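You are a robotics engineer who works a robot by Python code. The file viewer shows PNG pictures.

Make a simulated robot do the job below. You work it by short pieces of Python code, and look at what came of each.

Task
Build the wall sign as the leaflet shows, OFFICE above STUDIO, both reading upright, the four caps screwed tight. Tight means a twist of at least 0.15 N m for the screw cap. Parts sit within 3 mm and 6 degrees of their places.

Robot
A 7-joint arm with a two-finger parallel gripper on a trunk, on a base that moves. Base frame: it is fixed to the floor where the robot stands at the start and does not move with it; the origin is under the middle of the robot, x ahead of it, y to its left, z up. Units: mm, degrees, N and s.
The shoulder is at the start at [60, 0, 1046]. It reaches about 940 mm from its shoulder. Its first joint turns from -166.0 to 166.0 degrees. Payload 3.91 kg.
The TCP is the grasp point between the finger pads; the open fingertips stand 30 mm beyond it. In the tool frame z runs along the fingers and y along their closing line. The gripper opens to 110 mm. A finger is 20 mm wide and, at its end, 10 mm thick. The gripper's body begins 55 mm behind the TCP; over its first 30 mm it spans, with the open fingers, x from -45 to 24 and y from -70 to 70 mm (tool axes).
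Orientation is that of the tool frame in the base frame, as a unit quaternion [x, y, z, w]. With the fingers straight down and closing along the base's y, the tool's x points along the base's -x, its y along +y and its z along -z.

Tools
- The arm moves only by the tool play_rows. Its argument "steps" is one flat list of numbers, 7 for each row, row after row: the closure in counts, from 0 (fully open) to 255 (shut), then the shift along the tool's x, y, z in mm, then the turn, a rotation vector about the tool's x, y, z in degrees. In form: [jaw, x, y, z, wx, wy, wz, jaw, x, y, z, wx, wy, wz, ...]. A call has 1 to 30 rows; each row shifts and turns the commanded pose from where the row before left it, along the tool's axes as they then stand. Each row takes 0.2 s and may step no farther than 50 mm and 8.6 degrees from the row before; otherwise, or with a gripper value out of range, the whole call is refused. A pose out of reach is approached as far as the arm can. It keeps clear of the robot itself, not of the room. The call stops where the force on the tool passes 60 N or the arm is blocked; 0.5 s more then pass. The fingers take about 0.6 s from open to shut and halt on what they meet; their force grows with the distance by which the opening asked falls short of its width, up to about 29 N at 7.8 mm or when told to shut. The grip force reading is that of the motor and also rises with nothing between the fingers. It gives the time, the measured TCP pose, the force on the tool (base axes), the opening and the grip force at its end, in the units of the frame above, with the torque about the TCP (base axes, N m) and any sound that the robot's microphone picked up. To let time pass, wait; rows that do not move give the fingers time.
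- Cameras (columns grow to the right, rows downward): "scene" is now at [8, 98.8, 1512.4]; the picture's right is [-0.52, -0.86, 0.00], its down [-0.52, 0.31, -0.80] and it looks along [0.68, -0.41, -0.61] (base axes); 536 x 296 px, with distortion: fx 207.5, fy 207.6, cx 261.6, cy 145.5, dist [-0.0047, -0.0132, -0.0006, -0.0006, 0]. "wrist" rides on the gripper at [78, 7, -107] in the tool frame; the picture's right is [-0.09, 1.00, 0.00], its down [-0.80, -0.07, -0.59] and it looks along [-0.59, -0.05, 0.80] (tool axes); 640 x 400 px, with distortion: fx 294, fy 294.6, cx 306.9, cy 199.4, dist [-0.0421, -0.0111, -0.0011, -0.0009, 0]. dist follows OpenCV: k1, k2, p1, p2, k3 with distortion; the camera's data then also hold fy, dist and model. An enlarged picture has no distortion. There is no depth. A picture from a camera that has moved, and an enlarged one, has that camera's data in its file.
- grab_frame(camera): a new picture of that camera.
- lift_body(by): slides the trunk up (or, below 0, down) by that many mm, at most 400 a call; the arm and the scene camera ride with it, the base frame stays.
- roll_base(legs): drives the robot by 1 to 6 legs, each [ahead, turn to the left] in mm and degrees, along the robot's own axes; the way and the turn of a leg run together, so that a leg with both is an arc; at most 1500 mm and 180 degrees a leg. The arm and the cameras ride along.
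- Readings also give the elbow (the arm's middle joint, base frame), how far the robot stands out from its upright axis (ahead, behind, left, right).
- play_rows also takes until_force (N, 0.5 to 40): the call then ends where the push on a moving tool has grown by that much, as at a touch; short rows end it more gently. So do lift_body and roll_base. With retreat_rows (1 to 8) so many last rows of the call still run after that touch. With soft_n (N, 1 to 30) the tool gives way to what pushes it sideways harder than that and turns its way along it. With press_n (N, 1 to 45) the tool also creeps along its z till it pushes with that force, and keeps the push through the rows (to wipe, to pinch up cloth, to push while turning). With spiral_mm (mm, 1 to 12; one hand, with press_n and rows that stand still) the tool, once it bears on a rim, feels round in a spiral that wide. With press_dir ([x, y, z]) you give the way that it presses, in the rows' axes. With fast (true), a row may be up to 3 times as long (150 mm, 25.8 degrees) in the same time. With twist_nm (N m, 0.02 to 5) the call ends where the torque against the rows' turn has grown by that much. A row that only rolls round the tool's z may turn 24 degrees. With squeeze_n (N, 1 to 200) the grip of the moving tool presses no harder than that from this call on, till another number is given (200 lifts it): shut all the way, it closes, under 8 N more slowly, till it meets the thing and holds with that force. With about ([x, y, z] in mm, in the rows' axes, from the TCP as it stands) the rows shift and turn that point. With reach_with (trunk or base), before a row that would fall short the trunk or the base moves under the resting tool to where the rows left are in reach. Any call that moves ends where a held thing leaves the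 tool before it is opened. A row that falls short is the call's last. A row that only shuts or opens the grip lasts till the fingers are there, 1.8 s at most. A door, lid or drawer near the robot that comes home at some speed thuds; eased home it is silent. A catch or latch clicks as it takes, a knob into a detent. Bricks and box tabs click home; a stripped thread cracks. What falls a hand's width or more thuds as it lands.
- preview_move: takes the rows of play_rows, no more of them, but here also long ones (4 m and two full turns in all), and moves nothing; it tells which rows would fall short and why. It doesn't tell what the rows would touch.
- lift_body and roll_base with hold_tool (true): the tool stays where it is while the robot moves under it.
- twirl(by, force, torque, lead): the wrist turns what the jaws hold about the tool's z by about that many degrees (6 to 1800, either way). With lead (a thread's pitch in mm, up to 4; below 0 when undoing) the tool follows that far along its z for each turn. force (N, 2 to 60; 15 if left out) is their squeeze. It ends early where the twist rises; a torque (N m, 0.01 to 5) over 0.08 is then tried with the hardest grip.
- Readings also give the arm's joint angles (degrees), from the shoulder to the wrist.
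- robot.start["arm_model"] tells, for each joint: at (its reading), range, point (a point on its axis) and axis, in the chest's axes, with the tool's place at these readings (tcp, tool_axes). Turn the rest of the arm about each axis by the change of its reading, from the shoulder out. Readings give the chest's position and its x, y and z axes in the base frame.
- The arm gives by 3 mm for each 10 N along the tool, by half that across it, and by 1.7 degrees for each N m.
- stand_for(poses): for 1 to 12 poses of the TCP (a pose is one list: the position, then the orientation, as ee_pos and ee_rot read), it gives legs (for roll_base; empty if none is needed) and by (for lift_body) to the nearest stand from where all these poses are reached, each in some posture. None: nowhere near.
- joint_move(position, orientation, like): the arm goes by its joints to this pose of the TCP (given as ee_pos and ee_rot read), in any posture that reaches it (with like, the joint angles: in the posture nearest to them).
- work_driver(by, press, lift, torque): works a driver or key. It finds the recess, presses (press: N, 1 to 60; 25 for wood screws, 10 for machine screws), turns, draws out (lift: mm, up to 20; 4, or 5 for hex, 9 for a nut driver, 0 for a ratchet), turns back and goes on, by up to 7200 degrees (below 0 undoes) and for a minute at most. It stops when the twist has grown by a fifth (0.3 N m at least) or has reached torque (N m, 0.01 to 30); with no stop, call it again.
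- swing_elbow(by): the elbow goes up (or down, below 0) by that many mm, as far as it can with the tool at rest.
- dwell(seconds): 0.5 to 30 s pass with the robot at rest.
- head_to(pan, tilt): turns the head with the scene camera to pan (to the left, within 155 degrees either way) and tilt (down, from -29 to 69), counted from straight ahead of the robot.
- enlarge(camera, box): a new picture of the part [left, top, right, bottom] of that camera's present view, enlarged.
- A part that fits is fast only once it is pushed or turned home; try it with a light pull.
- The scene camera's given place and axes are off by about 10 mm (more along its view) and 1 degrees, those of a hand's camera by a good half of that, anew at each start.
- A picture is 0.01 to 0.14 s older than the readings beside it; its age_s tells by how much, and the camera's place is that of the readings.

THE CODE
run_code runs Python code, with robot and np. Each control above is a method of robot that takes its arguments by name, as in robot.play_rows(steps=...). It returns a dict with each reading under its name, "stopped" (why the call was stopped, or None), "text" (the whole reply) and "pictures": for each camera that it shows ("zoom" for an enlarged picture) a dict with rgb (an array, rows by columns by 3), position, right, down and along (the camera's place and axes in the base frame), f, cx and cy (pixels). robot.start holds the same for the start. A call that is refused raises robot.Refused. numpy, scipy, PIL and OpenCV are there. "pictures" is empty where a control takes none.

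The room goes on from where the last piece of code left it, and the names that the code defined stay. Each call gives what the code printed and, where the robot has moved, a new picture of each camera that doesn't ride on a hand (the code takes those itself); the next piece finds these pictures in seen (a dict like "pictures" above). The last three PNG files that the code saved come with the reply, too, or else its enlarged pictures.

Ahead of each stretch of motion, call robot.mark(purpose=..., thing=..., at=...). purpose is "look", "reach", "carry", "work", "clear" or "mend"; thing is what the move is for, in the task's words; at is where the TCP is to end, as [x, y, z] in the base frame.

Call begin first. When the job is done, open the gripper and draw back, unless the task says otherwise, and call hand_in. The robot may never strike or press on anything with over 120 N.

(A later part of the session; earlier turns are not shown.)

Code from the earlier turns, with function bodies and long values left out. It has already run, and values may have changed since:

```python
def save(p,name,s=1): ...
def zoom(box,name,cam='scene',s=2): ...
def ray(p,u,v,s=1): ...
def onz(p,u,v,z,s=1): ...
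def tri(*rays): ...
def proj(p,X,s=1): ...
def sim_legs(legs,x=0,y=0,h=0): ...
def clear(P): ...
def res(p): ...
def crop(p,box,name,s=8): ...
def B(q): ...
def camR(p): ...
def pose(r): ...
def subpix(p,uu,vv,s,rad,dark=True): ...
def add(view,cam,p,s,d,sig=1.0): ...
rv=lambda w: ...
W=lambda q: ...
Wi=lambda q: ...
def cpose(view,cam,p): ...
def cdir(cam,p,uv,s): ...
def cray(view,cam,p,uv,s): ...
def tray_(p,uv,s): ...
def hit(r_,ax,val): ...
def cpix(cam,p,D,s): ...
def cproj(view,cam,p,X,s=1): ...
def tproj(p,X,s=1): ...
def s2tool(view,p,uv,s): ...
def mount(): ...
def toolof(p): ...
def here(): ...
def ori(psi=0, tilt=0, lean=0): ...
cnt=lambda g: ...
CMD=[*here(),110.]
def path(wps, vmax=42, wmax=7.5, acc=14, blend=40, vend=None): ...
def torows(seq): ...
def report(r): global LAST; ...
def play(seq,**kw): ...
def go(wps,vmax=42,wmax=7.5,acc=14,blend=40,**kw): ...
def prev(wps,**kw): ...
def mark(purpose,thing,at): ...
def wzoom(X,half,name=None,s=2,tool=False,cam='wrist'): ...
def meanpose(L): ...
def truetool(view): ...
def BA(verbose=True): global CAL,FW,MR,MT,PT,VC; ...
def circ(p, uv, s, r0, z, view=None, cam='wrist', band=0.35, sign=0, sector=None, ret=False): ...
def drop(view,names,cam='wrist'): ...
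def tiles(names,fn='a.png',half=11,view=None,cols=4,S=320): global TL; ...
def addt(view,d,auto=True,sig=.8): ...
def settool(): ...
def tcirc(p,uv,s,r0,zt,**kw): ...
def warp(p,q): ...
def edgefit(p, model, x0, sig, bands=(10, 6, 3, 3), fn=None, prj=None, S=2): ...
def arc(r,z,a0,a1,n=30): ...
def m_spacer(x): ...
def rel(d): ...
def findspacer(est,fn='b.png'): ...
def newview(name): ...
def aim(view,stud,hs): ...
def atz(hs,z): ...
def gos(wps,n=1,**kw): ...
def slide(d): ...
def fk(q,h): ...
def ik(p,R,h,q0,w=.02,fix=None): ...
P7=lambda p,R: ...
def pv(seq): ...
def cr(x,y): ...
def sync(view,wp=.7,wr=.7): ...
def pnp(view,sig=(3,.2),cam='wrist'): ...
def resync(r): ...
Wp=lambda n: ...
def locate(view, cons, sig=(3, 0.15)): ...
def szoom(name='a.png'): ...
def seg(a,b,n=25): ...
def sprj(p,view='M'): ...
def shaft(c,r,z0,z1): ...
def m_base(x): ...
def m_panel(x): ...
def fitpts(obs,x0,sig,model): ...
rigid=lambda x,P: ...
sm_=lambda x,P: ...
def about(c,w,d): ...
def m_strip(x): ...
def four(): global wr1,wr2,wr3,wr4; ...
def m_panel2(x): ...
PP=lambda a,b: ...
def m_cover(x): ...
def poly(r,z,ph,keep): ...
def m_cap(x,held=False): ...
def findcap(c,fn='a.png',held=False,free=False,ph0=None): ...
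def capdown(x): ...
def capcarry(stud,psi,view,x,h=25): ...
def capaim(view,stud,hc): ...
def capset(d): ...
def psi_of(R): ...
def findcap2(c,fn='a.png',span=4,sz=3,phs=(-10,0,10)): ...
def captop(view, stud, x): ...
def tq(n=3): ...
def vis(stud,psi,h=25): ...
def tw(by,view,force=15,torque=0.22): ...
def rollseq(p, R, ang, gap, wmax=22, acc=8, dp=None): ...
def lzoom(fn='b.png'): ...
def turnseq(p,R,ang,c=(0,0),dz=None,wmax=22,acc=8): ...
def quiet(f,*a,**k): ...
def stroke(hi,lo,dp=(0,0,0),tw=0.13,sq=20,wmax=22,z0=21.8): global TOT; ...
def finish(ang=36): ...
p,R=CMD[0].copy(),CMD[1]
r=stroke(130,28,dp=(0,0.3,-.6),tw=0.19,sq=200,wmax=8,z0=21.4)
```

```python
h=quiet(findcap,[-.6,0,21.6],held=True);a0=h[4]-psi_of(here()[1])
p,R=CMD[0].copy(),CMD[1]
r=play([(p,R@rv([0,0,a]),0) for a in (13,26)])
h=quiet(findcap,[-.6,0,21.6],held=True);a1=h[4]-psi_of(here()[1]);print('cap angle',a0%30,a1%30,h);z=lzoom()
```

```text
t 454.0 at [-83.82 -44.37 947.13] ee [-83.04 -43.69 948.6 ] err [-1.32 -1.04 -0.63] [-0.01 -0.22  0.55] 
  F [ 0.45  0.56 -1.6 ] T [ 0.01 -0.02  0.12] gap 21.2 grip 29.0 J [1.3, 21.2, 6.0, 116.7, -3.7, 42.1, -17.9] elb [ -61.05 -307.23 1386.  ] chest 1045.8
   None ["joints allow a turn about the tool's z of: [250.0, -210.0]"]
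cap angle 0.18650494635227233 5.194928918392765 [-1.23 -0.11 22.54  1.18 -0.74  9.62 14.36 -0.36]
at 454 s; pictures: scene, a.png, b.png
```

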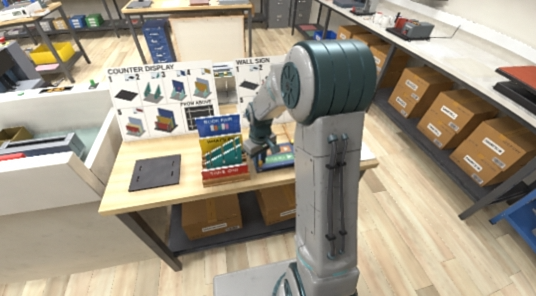

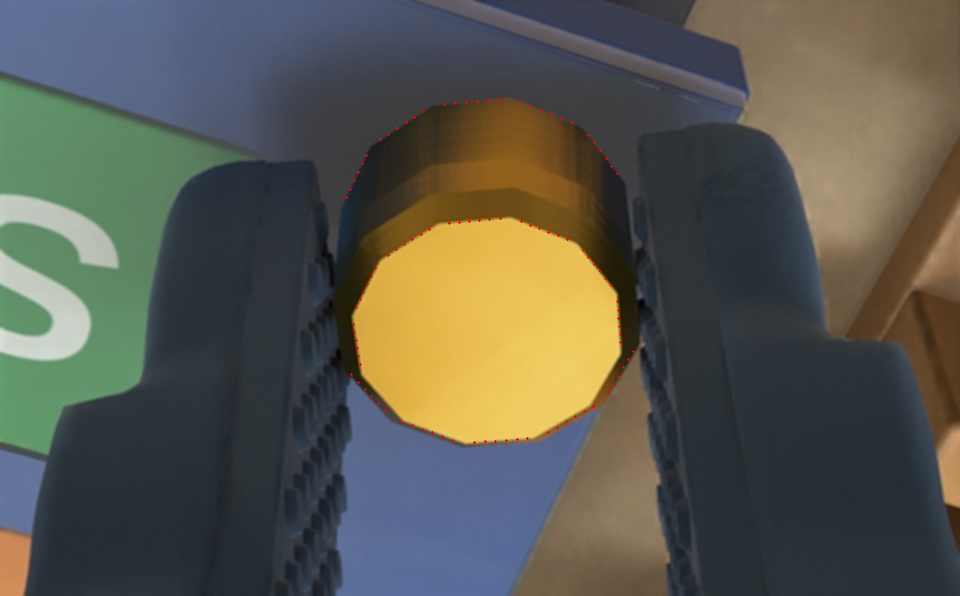

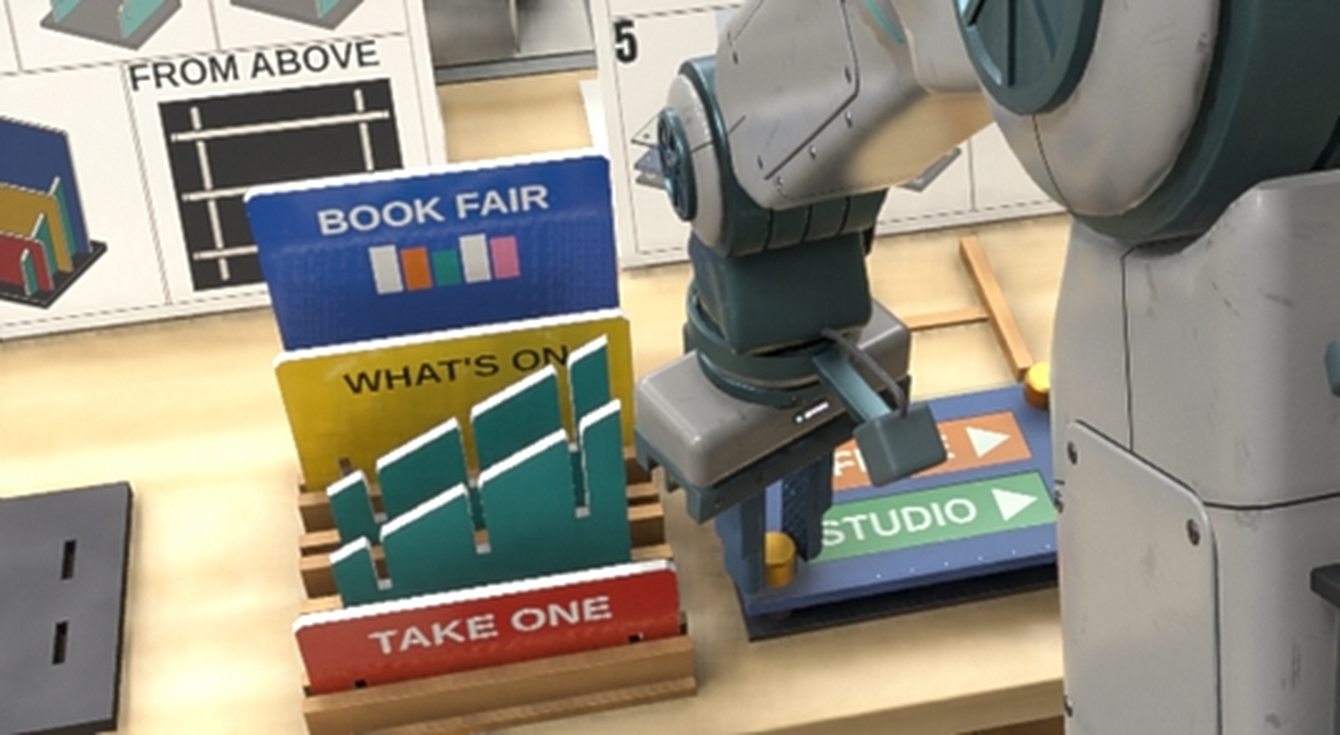

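```python
def snug(x):
    p,R=CMD[0].copy(),CMD[1];a0=x[4]-psi_of(here()[1])
    r=play([(p,R,0)]+[(p,R@rv([0,0,a]),0) for a in np.cumsum([14,23,23,14,6,2])],squeeze_n=200)
    h=quiet(findcap,[x[0],0,x[2]],held=True);a1=h[4]-psi_of(here()[1]);print('cap angle',a0%30,a1%30,h)
p,R=CMD[0].copy(),CMD[1]
r=play([(p,R,30)]+rollseq(p,R,-90,30))
x=findcap2([0,0,21.6],span=3,sz=.5);assert np.hypot(x[0],x[1])<2.2
snug(x);z=lzoom()
```

```text
t 456.3 at [-83.15 -43.19 947.09] ee [-81.58 -43.34 947.5 ] err [-0.65  0.13 -0.67] [ 0.06 -0.22  0.25] 
  F [-0.05  0.82 -0.2 ] T [-0.02  0.03 -0.03] gap 30.1 grip 0.1 J [17.9, 23.0, 25.9, 116.8, -15.1, 43.0, -97.4] elb [ -21.71 -304.43 1382.  ] chest 1045.8
   None ["joints allow a turn about the tool's z of: [340.0, -120.0]"]
  edgefit [-1.01  0.03 21.5   0.03 -2.35  9.52 14.36 -0.05] mad 0.20
t 458.2 at [-82.96 -42.41 946.55] ee [-81.67 -43.37 947.9 ] err [-0.46  0.92 -1.21] [-0.21  0.02  0.5 ] 
  F [ 0.5  -0.26  1.  ] T [-0.01 -0.    0.17] gap 20.9 grip 29.2 J [2.9, 21.3, 7.7, 116.7, -4.4, 42.1, -25.3] elb [ -53.77 -305.07 1382.8 ] chest 1045.8
   None ["joints allow a turn about the tool's z of: [260.0, -200.0]"]
cap angle 3.894336887241735 6.287918031198821 [-1.33 -0.07 22.41  1.25  8.3   9.62 14.36 -0.14]
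at 458 s; pictures: scene, a.png, b.png
```

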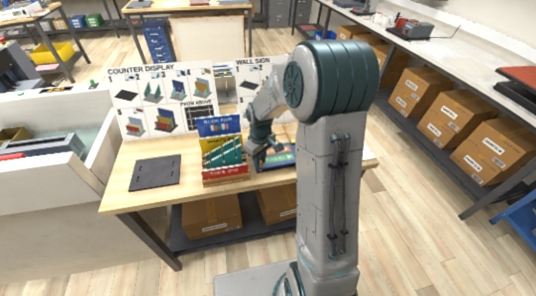

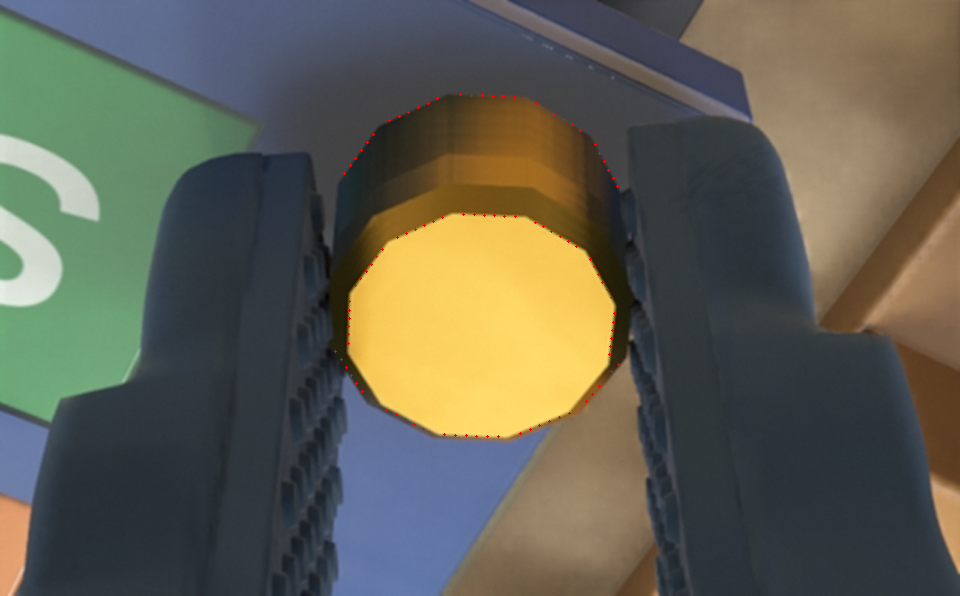

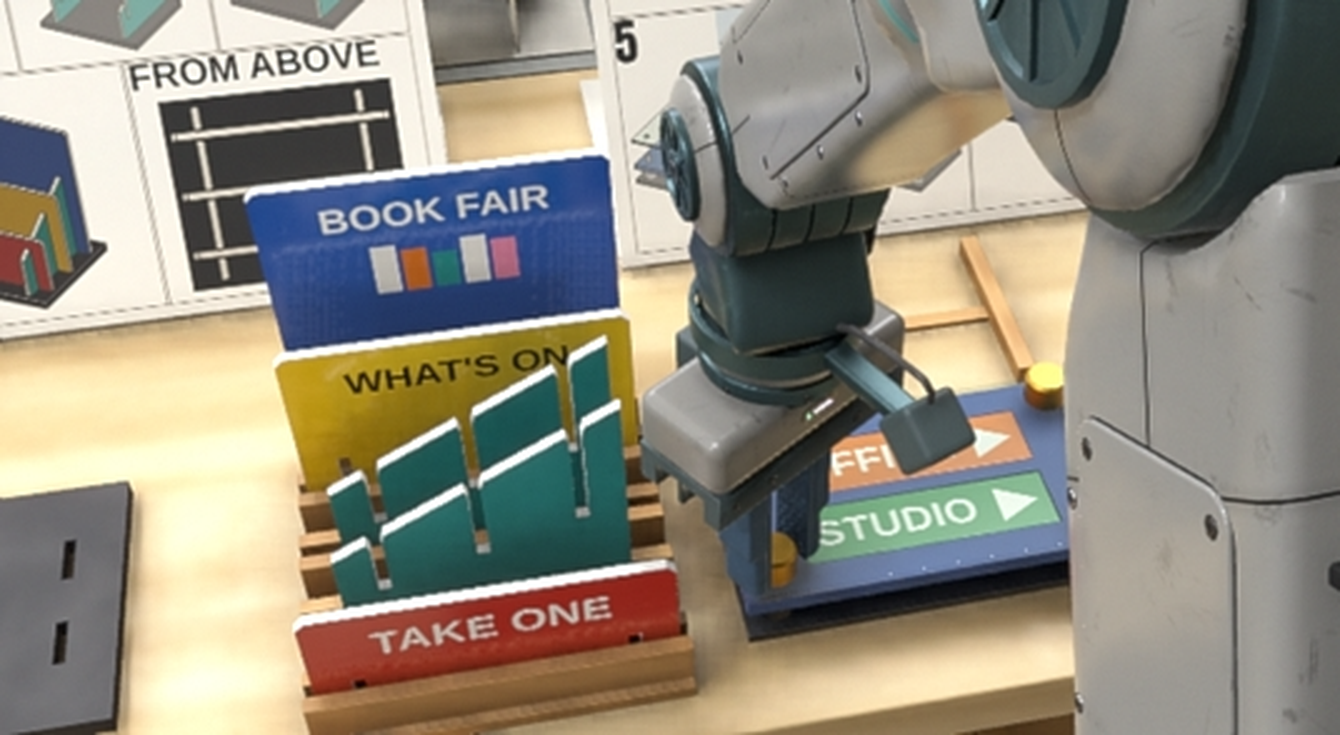

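```python
p,R=CMD[0].copy(),CMD[1]
mark('clear','screw cap',p+[0,0,25])
play([(p,R,32)])
tgt=Wp('studBR');tgt[2]=948
mark('reach','screw cap',tgt)
gos([(p+[0,0,34],R,32,16),(tgt+[0,0,32],ori(40),32,8),(tgt+[0,0,22],ori(40),32)],acc=11)
x=findcap2([0,0,43.6],span=6,sz=1);print(x,(x[4]-psi_of(here()[1]))%30)
save(robot.grab_frame(camera='wrist')['pictures']['wrist'],'w.png',2)
```

```text
t 458.7 at [-80.84 -43.83 947.72] ee [-82.32 -43.99 948.7 ] err [ 1.66 -0.5  -0.04] [-0.17  0.05  0.42] 
  F [-0.22  0.04 -0.2 ] T [ 0.05  0.05 -0.05] gap 32.1 grip 0.0 J [3.0, 21.3, 7.7, 116.8, -4.4, 42.1, -25.4] elb [ -53.77 -305.07 1382.8 ] chest 1045.8
   None ['mean force: [-0.07, -0.44, -0.17]', "joints allow a turn about the tool's z of: [260.0, -200.0]"]
t 460.9 at [ 76.21  43.   970.12] ee [ 76.69  42.8  971.2 ] err [0.22 2.06 0.12] [0.23 0.21 0.15] 
  F [-0.6  -0.08  0.1 ] T [-0.02 -0.01 -0.04] gap 32.1 grip 0.0 J [18.7, 31.9, 6.4, 94.0, -3.9, 54.2, -52.0] elb [  11.91 -257.96 1349.  ] chest 1045.8
   None ["joints allow a turn about the tool's z of: [270.0, -160.0]"]
  edgefit [  1.2    2.16  44.64   0.32 -11.56   9.5   14.36   0.  ] mad 0.03
[  1.2    2.16  44.64   0.32 -11.56   9.5   14.36   0.  ] 8.28353570771091
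at 461 s; pictures: scene, a.png, w.png
```

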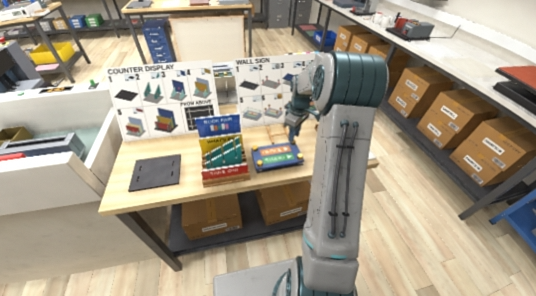

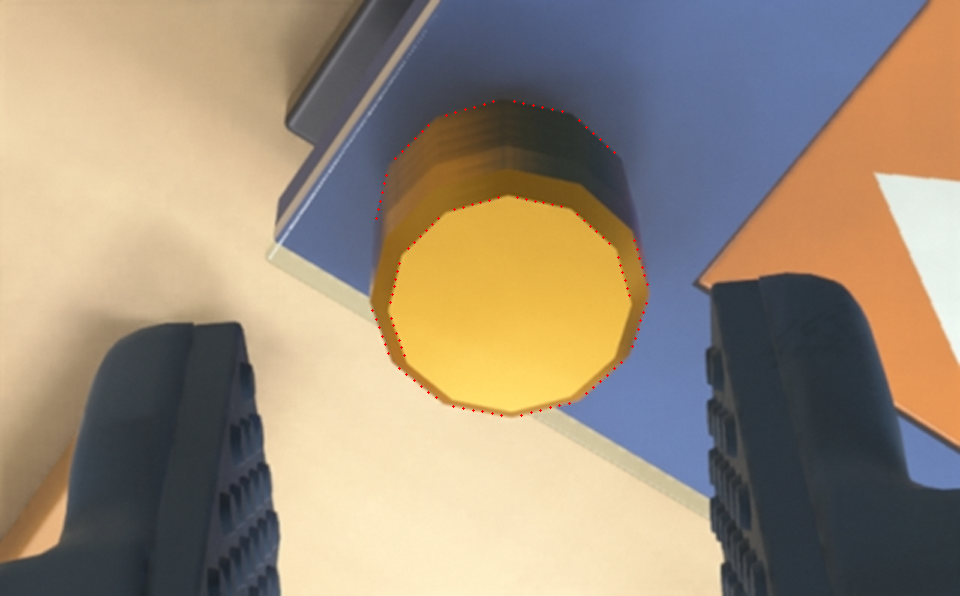

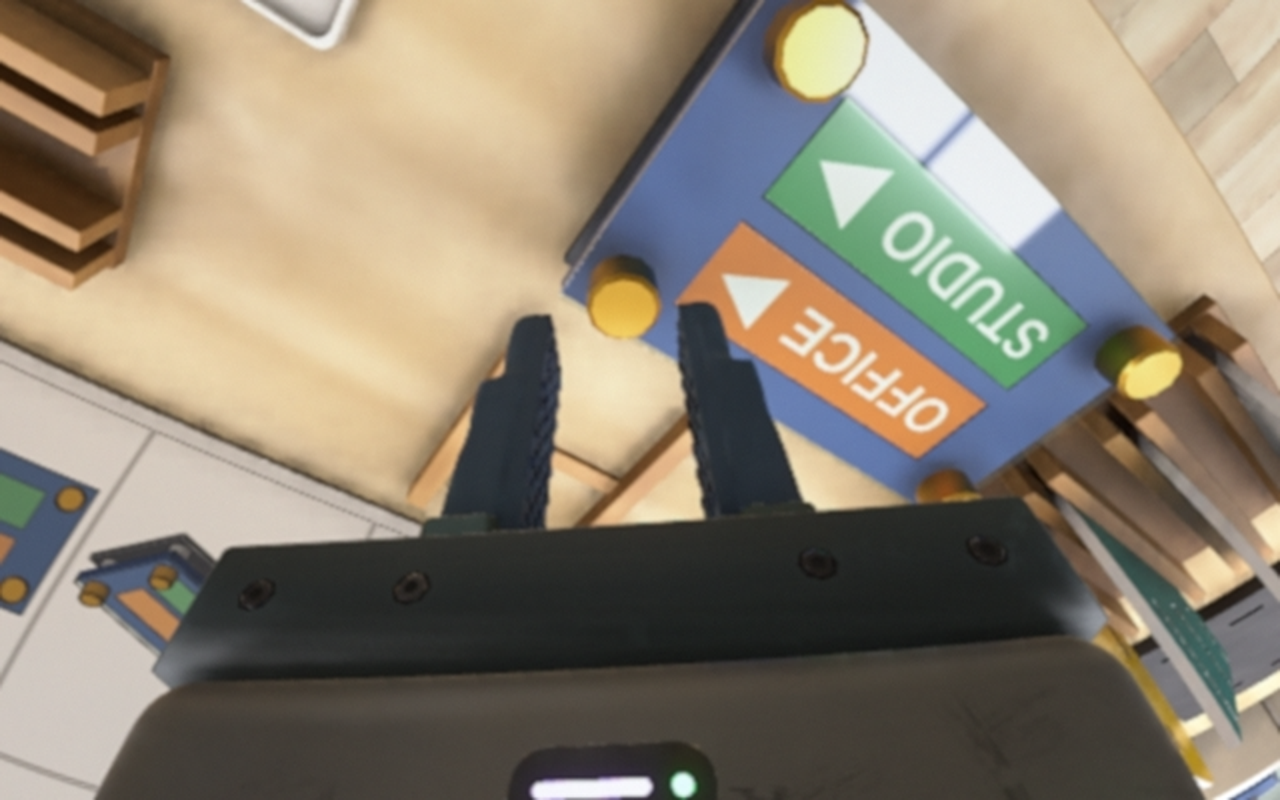

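```python
p=rel([.8*x[0],.8*x[1],x[2]-22.0]);R=CMD[1]
gos([(p+[0,0,12],R,32,4),(p,R,32)],acc=7)
x=findcap2([0,0,21.8],span=3,sz=1)
if np.hypot(x[0],x[1])<1.6:
    mark('work','screw cap',CMD[0]);snug(x)
szoom('b.png');
```

```text
t 462.1 at [ 75.48  39.47 948.19] ee [ 75.57  39.31 947.5 ] err [0.2  0.37 0.83] [0.3  0.19 0.09] 
  F [ 0.05 -0.51 -0.3 ] T [-0.    0.01  0.  ] gap 32.1 grip 0.0 J [18.6, 33.2, 6.2, 96.0, -4.1, 50.9, -51.7] elb [  16.18 -251.82 1343.9 ] chest 1045.8
   None ["joints allow a turn about the tool's z of: [270.0, -160.0]"]
  edgefit [  0.64  -0.76  21.5    0.28 -11.53   9.5   14.36  -0.03] mad 0.18
t 464.1 at [ 76.06  39.15 947.85] ee [ 76.34  37.88 948.  ] err [0.77 0.05 0.49] [-0.3  -0.33  0.14] 
  F [ 4.02 -1.16  0.6 ] T [-0.   -0.05  0.1 ] gap 21.0 grip 28.8 J [4.2, 33.8, -13.3, 95.7, 9.0, 51.7, 20.1] elb [ -33.22 -241.1  1342.6 ] chest 1045.8
   None ["joints allow a turn about the tool's z of: [190.0, -240.0]"]
cap angle 8.376689748516604 14.3830617409633 [-1.28 -0.08 22.9   1.11  2.52  9.63 14.36 -0.09]
at 464 s; pictures: scene, a.png, b.png
```

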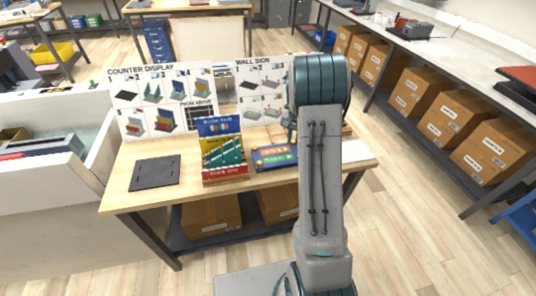

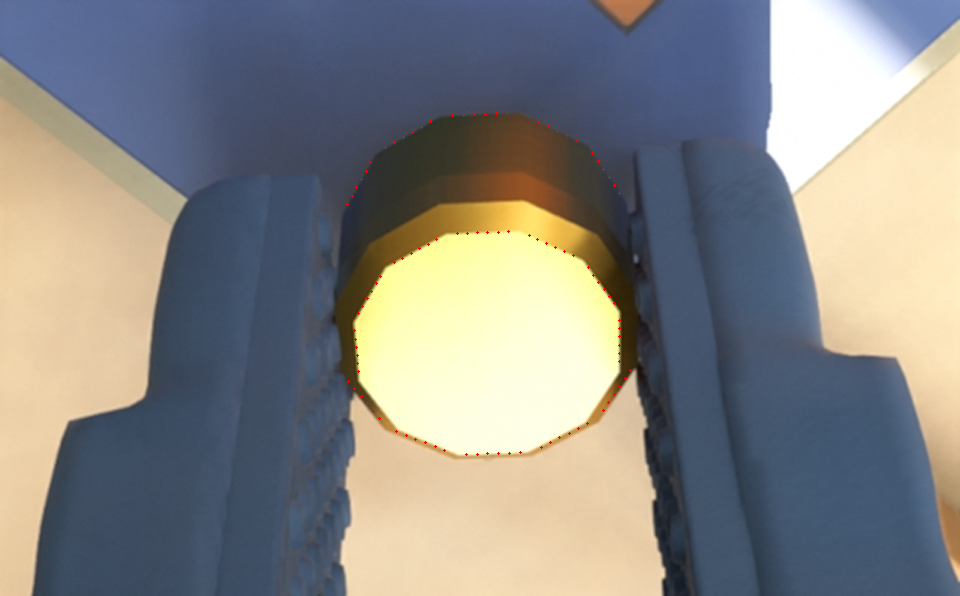

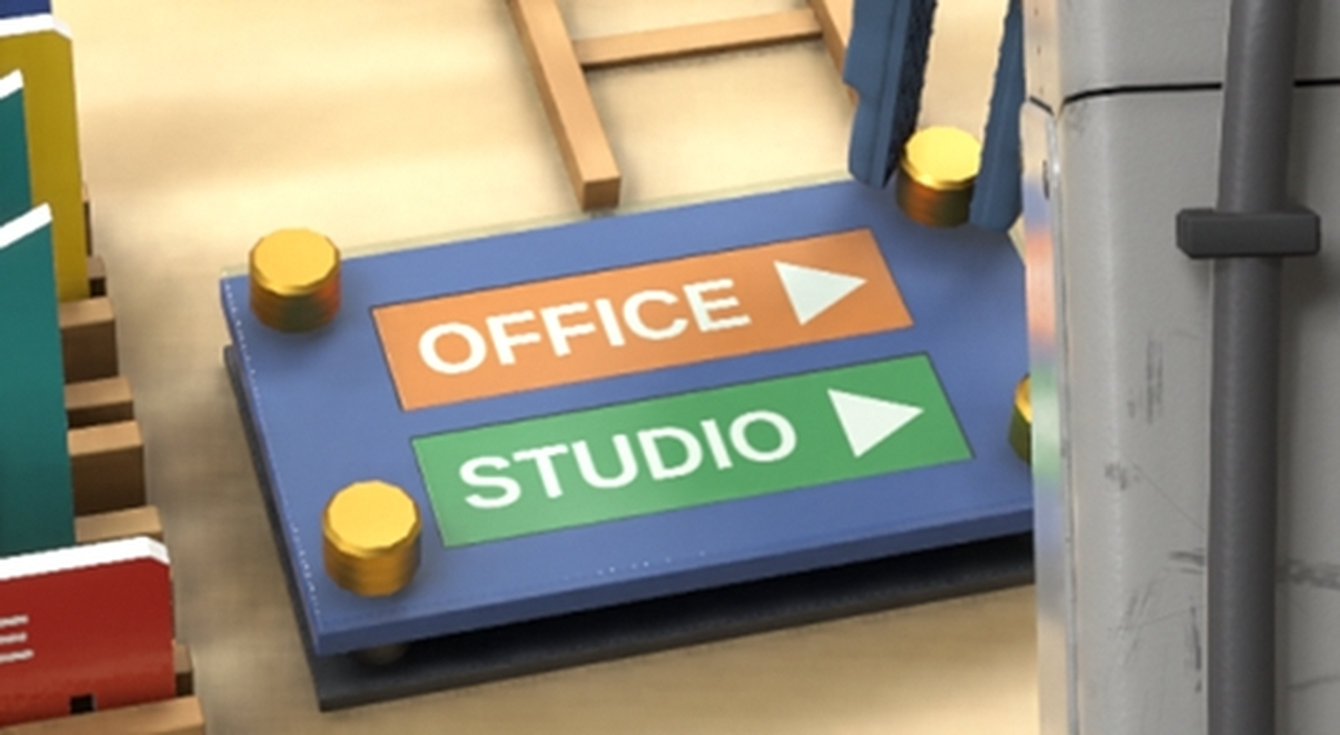

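```python
p,R=CMD[0].copy(),CMD[1]
q=p+[0.6,-0.2,-2.1]
r=play([(p,R,28),(p+(q-p)/2,R,28),(q,R,28),(q,R,28)])
x=findcap2([0,0,19.7],span=3,sz=1);print((x[4]-psi_of(here()[1]))%30)
```

```text
t 465.7 at [ 75.26  39.34 946.61] ee [ 74.38  39.78 945.9 ] err [-0.63  0.45  1.36] [-0.13  0.17  0.5 ] 
  F [ 0.42  0.34 -0.2 ] T [-0.01  0.03 -0.01] gap 27.8 grip 0.2 J [4.7, 34.1, -12.9, 95.6, 9.4, 51.6, 19.3] elb [ -29.7  -235.92 1339.9 ] chest 1045.8
   None ["joints allow a turn about the tool's z of: [190.0, -240.0]"]
  edgefit [-0.82 -1.19 19.65  0.05  2.42  9.5  14.36 -0.01] mad 0.20
13.91848285217317
at 466 s; pictures: scene, a.png
```

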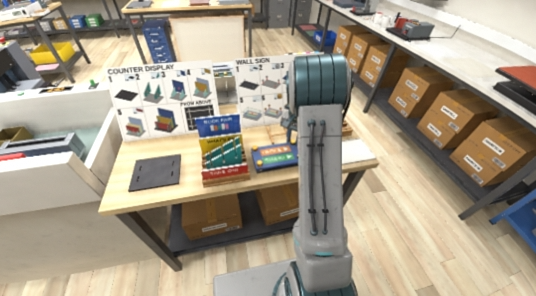

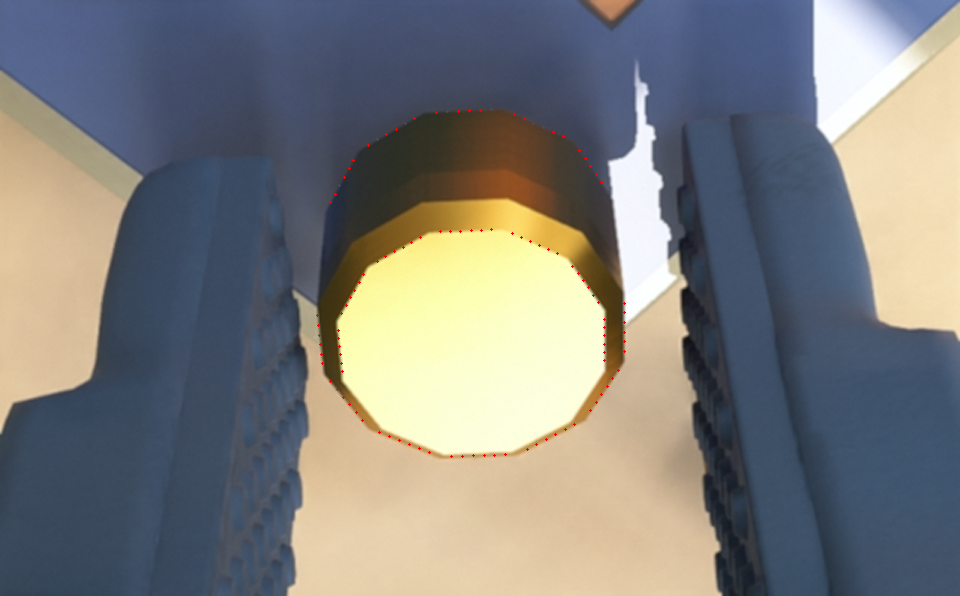

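```python
def nip(x,angs=(10,12)):
    R=CMD[1];p=rel([.4*x[0],.6*x[1],0]);a0=x[4]-psi_of(here()[1])
    r=play([(p,R,CMD[2]),(p,R,0)]+[(p,R@rv([0,0,a]),0) for a in angs],squeeze_n=200)
    h=quiet(findcap,[x[0],0,x[2]],held=True);a1=h[4]-psi_of(here()[1]);print('cap angle',a0%30,a1%30,h)
nip(x);szoom('b.png');
```

```text
t 466.9 at [ 76.85  39.03 944.44] ee [ 76.38  38.41 945.9 ] err [ 0.22  0.36 -0.82] [-0.14  0.23  0.66] 
  F [ 1.31  0.51 -0.1 ] T [ 0.06 -0.    0.19] gap 20.7 grip 28.9 J [2.8, 34.4, -15.7, 95.7, 11.4, 51.7, 29.5] elb [ -35.92 -236.8  1341.3 ] chest 1045.8
   None ["joints allow a turn about the tool's z of: [180.0, -260.0]"]
cap angle 13.91848285217317 14.917544125115704 [-0.93 -0.08 20.16  0.98 -8.42  9.63 14.36  0.03]
at 467 s; pictures: scene, a.png, b.png
```

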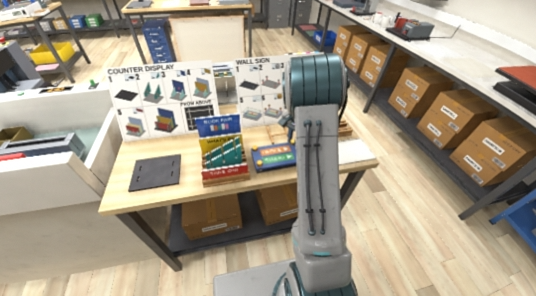

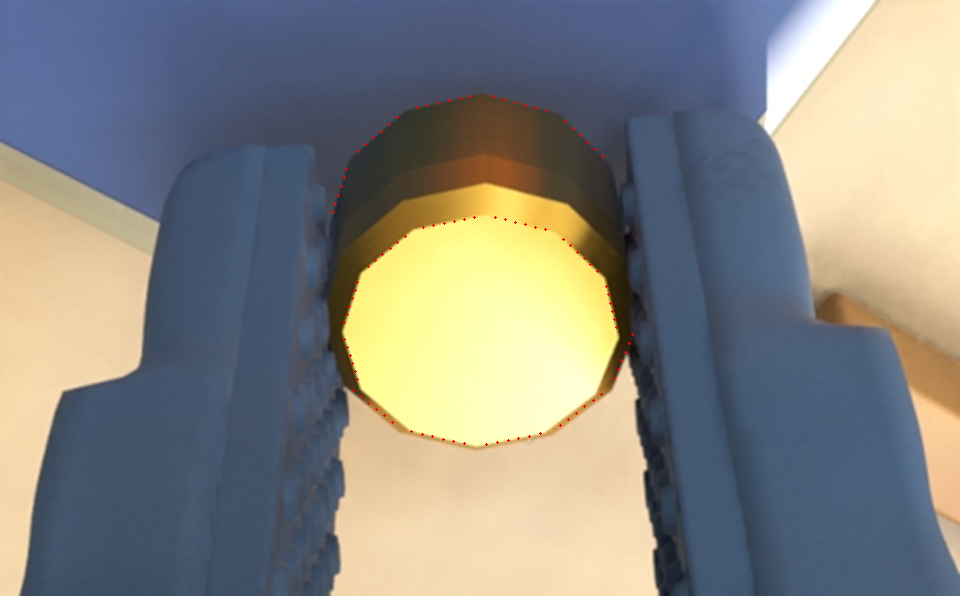

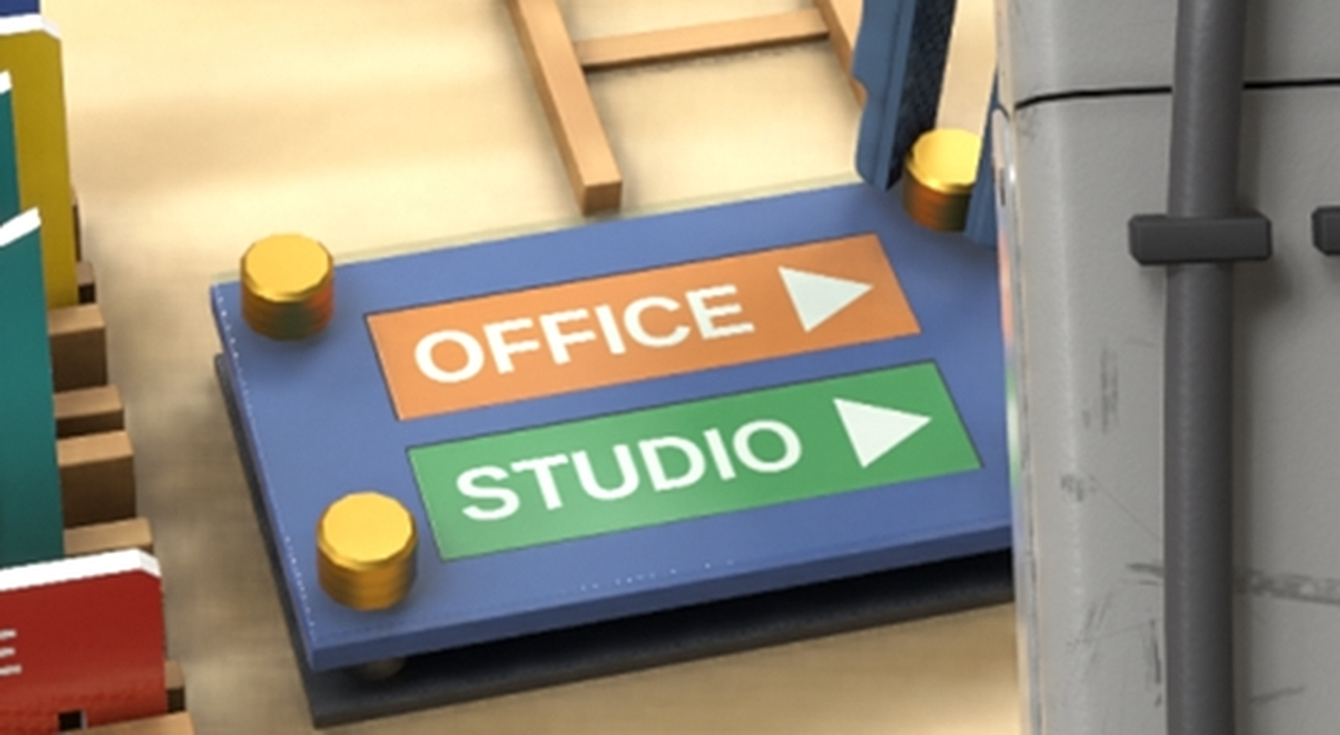

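```python
p,R=CMD[0].copy(),CMD[1]
mark('clear','screw cap',p+[0,0,25])
play([(p,R,32)])
tgt=p+rv([0,0,1.3])@np.array([0,-80.,0]);tgt[2]=947.3
mark('reach','screw cap',tgt)
gos([(p+[0,0,32],R,32,12),(tgt+[0,0,30],R,32,7),(tgt+[0,0,22],R,32)],acc=10)
x=findcap2([0,0,43.6],span=5,sz=1);print(x,(x[4]-psi_of(here()[1]))%30)
```

```text
t 467.4 at [ 76.15  38.52 945.05] ee [ 76.35  38.51 945.8 ] err [-0.48 -0.15 -0.21] [-0.04  0.19  0.18] 
  F [0.42 0.66 0.6 ] T [-0.    0.01  0.01] gap 31.9 grip 0.0 J [2.7, 34.4, -15.8, 95.6, 11.5, 51.7, 29.9] elb [ -38.24 -236.06 1338.5 ] chest 1045.8
   None ['mean force: [0.07, 0.01, 0.45]', "joints allow a turn about the tool's z of: [180.0, -260.0]"]
t 469.4 at [ 77.73 -41.39 969.8 ] ee [ 77.16 -40.61 970.1 ] err [-0.72 -0.08  0.5 ] [-0.16  0.17  0.13] 
  F [-0.13  1.43  0.8 ] T [0.01 0.03 0.01] gap 31.9 grip 0.0 J [2.6, 22.8, -17.5, 110.6, 9.2, 48.0, 28.0] elb [ -41.57 -299.5  1382.4 ] chest 1045.8
   None ["joints allow a turn about the tool's z of: [190.0, -260.0]"]
  edgefit [-0.02 -0.01 43.68 -0.02 -1.47  9.5  14.36 -0.02] mad 0.16
[-0.02 -0.01 43.68 -0.02 -1.47  9.5  14.36 -0.02] 22.394035597642137
at 469 s; pictures: scene, a.png
```

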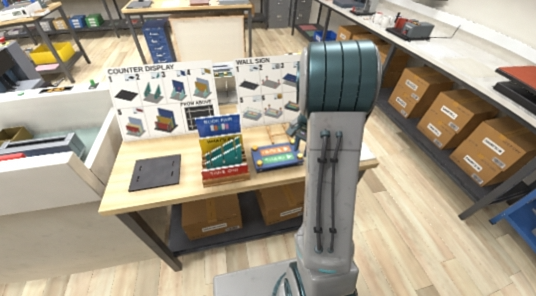

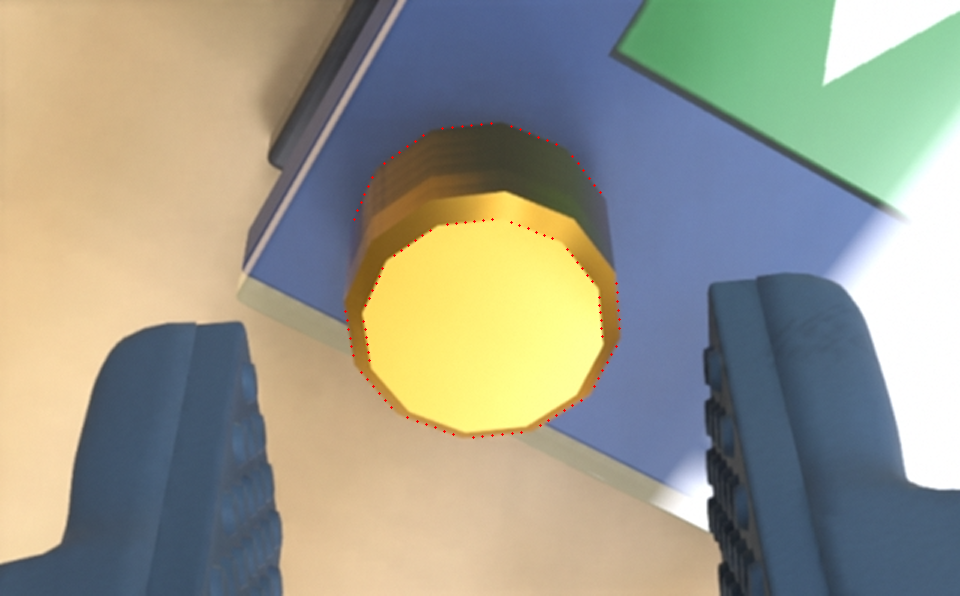

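```python
p=rel([0,0,x[2]-21.2]);R=CMD[1]
gos([(p,R,32)],acc=7)
x=findcap2([0,0,21],span=3,sz=1)
if np.hypot(x[0],x[1])<2:
    mark('work','screw cap',CMD[0]);nip(x,(18,40,52,55))
szoom('b.png');
```

```text
t 470.5 at [ 78.09 -41.39 946.86] ee [ 76.4  -40.54 947.6 ] err [-0.36 -0.08  0.04] [-0.14  0.21  0.09] 
  F [-0.15  0.16  0.  ] T [ 0.03  0.01 -0.02] gap 31.9 grip 0.1 J [3.1, 24.9, -16.9, 111.9, 10.2, 44.7, 27.2] elb [ -38.12 -285.34 1375.9 ] chest 1045.8
   None ["joints allow a turn about the tool's z of: [190.0, -260.0]"]
  edgefit [-0.53 -0.09 21.67  0.01 -1.51  9.51 14.36 -0.04] mad 0.21
t 472.2 at [ 78.87 -41.64 947.74] ee [ 79.23 -42.9  947.4 ] err [ 0.22 -0.41  0.93] [-0.26  0.    0.6 ] 
  F [-0.55 -1.95 -0.9 ] T [-0.08  0.04  0.13] gap 21.0 grip 28.9 J [-7.0, 26.8, -29.6, 111.9, 17.9, 46.0, 75.0] elb [ -66.42 -277.48 1374.  ] chest 1045.8
   None ["joints allow a turn about the tool's z of: [130.0, -320.0]"]
cap angle 22.405181852859307 26.498610744213863 [ 0.2  -0.09 20.9   0.52  8.1   9.5  14.36 -0.15]
at 472 s; pictures: scene, a.png, b.png
```

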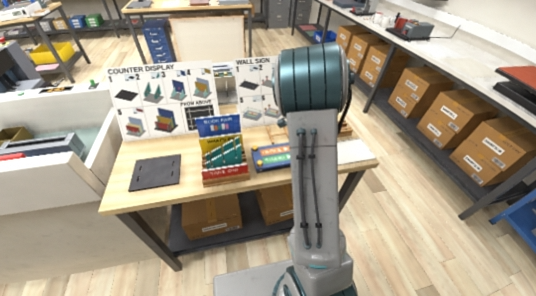

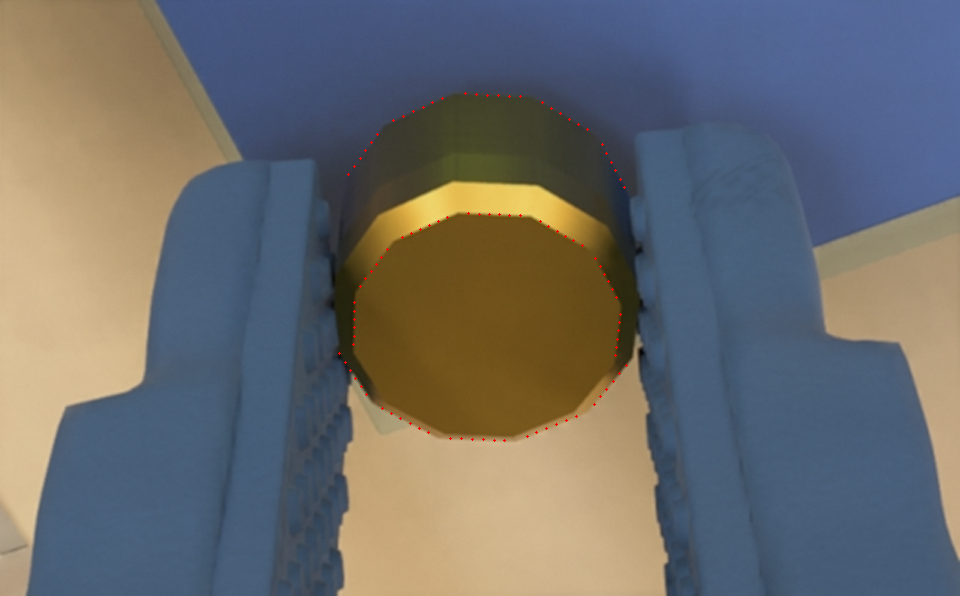

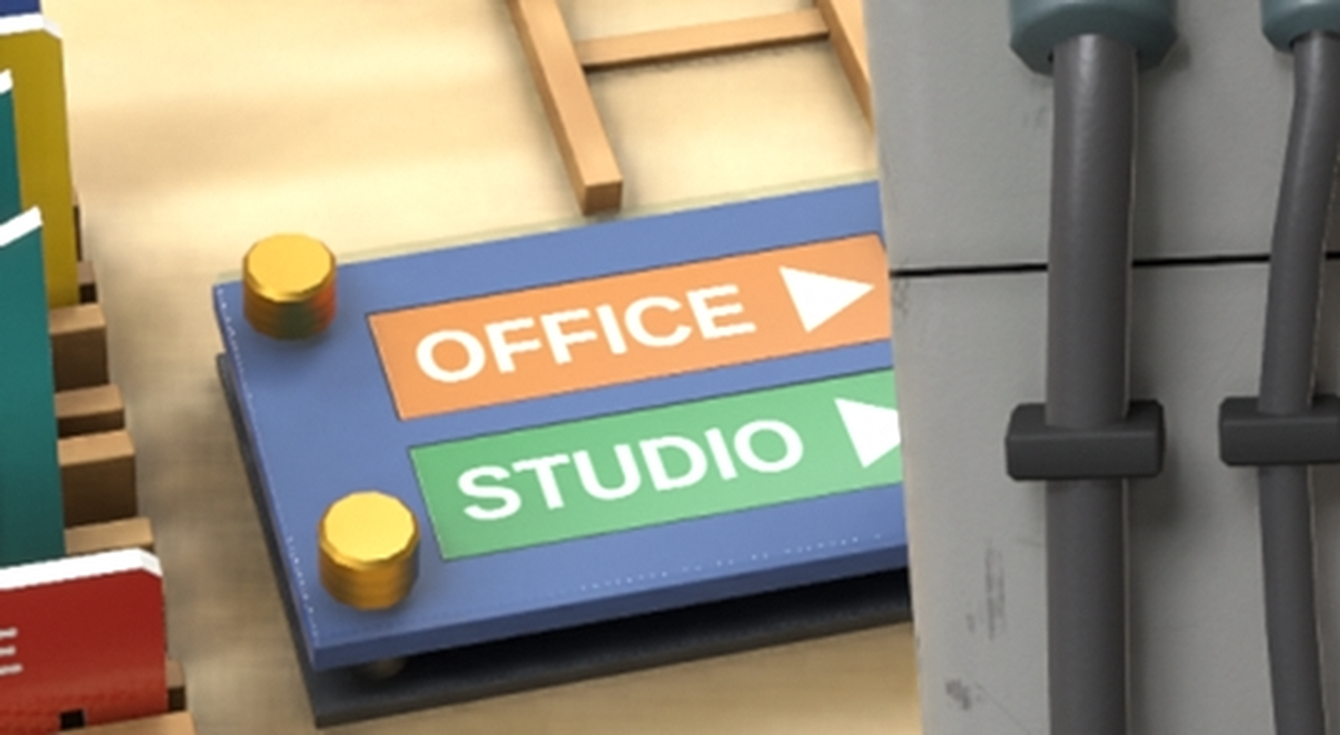

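```python
p,R=CMD[0].copy(),CMD[1]
mark('clear','screw cap',p+[0,0,25])
play([(p,R,32)])
tgt=np.array([-83.6,36.3,947.3]);Rn=ori(-22)
mark('reach','screw cap',tgt)
gos([(p+[0,0,36],R,32,16),(tgt+[0,0,32],Rn,32,8),(tgt+[0,0,23],Rn,32)],acc=11)
x=findcap2([0,0,44.3],span=6,sz=1);print(x,(x[4]-psi_of(here()[1]))%30);z=lzoom()
```

```text
t 472.7 at [ 77.43 -39.78 947.78] ee [ 78.71 -40.55 947.2 ] err [-1.22  1.45  0.97] [-0.3  -0.17  0.48] 
  F [-0.98  0.11 -0.5 ] T [ 0.03 -0.    0.02] gap 31.9 grip 0.1 J [-7.0, 27.0, -29.6, 111.7, 18.0, 46.1, 75.1] elb [ -66.42 -277.48 1370.  ] chest 1045.8
   None ['mean force: [0.5, 0.92, 0.14]', "joints allow a turn about the tool's z of: [130.0, -320.0]"]
t 476.8 at [-84.57  36.22 970.37] ee [-84.88  36.37 971.8 ] err [-0.97 -0.08  0.07] [ 0.02  0.09 -0.08] 
  F [-0.24  0.45 -0.2 ] T [ 0.02 -0.   -0.01] gap 31.9 grip 0.0 J [-9.4, 29.0, -8.0, 99.3, 5.1, 52.2, 20.4] elb [ -90.28 -262.38 1361.4 ] chest 1045.8
   None ["joints allow a turn about the tool's z of: [200.0, -240.0]"]
  edgefit [ -1.48  -0.83  43.9    0.02 -11.16   9.5   14.36   0.01] mad 0.07
[ -1.48  -0.83  43.9    0.02 -11.16   9.5   14.36   0.01] 10.91832828364227
at 477 s; pictures: scene, a.png, b.png
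```

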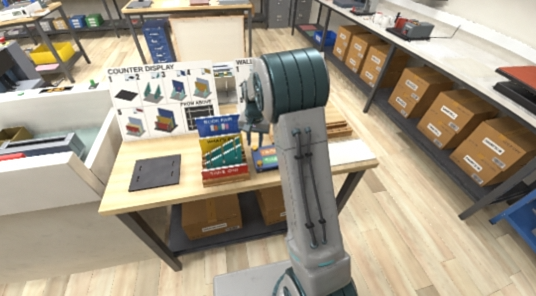

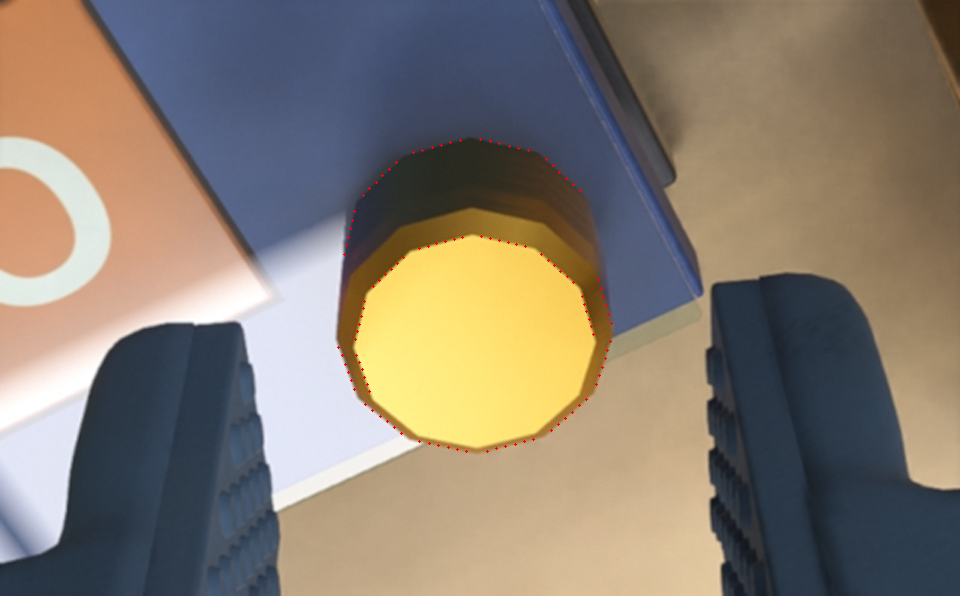

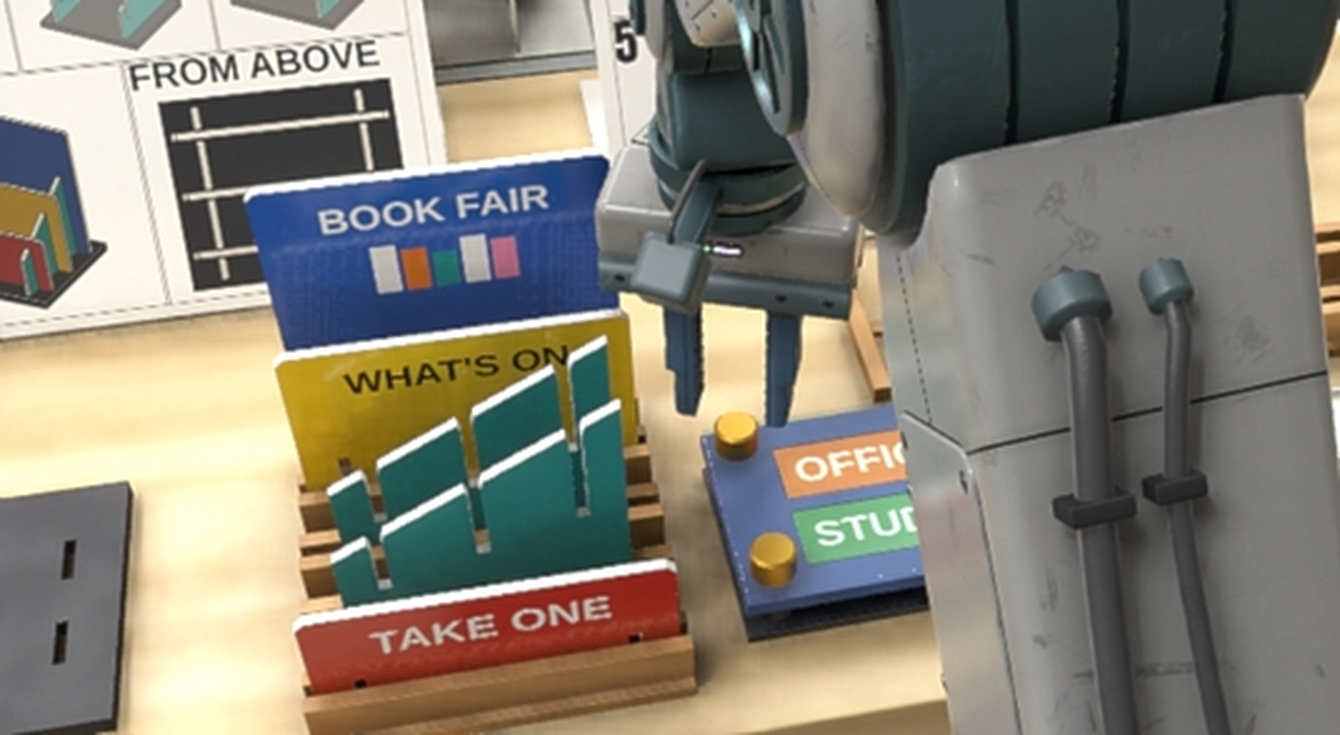

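```python
p=rel([.75*x[0],.75*x[1],x[2]-21.2]);R=CMD[1]
gos([(p+[0,0,12],R,32,4),(p,R,32)],acc=7)
x=findcap2([0,0,21],span=3,sz=1)
if np.hypot(x[0],x[1])<2:
    mark('work','screw cap',CMD[0]);nip(x,(18,38,44))
z=lzoom()
```

```text
t 477.9 at [-82.47  36.35 947.54] ee [-83.04  36.52 947.1 ] err [ 0.13 -0.74 -0.06] [-0.06  0.13  0.48] 
  F [ 0.5  -0.26 -0.8 ] T [ 0.03 -0.02  0.  ] gap 31.9 grip 0.0 J [-9.0, 31.0, -7.7, 100.2, 5.3, 49.2, 19.6] elb [ -88.74 -252.17 1353.5 ] chest 1045.8
   None ["joints allow a turn about the tool's z of: [200.0, -240.0]"]
  edgefit [ -0.62   0.28  21.04   0.05 -10.6    9.5   14.36   0.01] mad 0.20
t 479.4 at [-82.74  35.78 948.06] ee [-82.56  36.67 947.5 ] err [-0.07 -1.61  0.45] [-0.2  -0.11  0.34] 
  F [ 2.42 -0.71  0.3 ] T [-0.01 -0.03  0.14] gap 21.0 grip 29.1 J [-16.8, 32.0, -18.1, 100.1, 12.3, 50.1, 58.2] elb [-114.9  -252.23 1347.8 ] chest 1045.8
   None ["joints allow a turn about the tool's z of: [150.0, -290.0]"]
cap angle 10.913198958358208 12.7521321371824 [ 0.43 -0.02 21.04  0.17  7.09  9.51 14.36 -0.06]
at 479 s; pictures: scene, a.png, b.png
```

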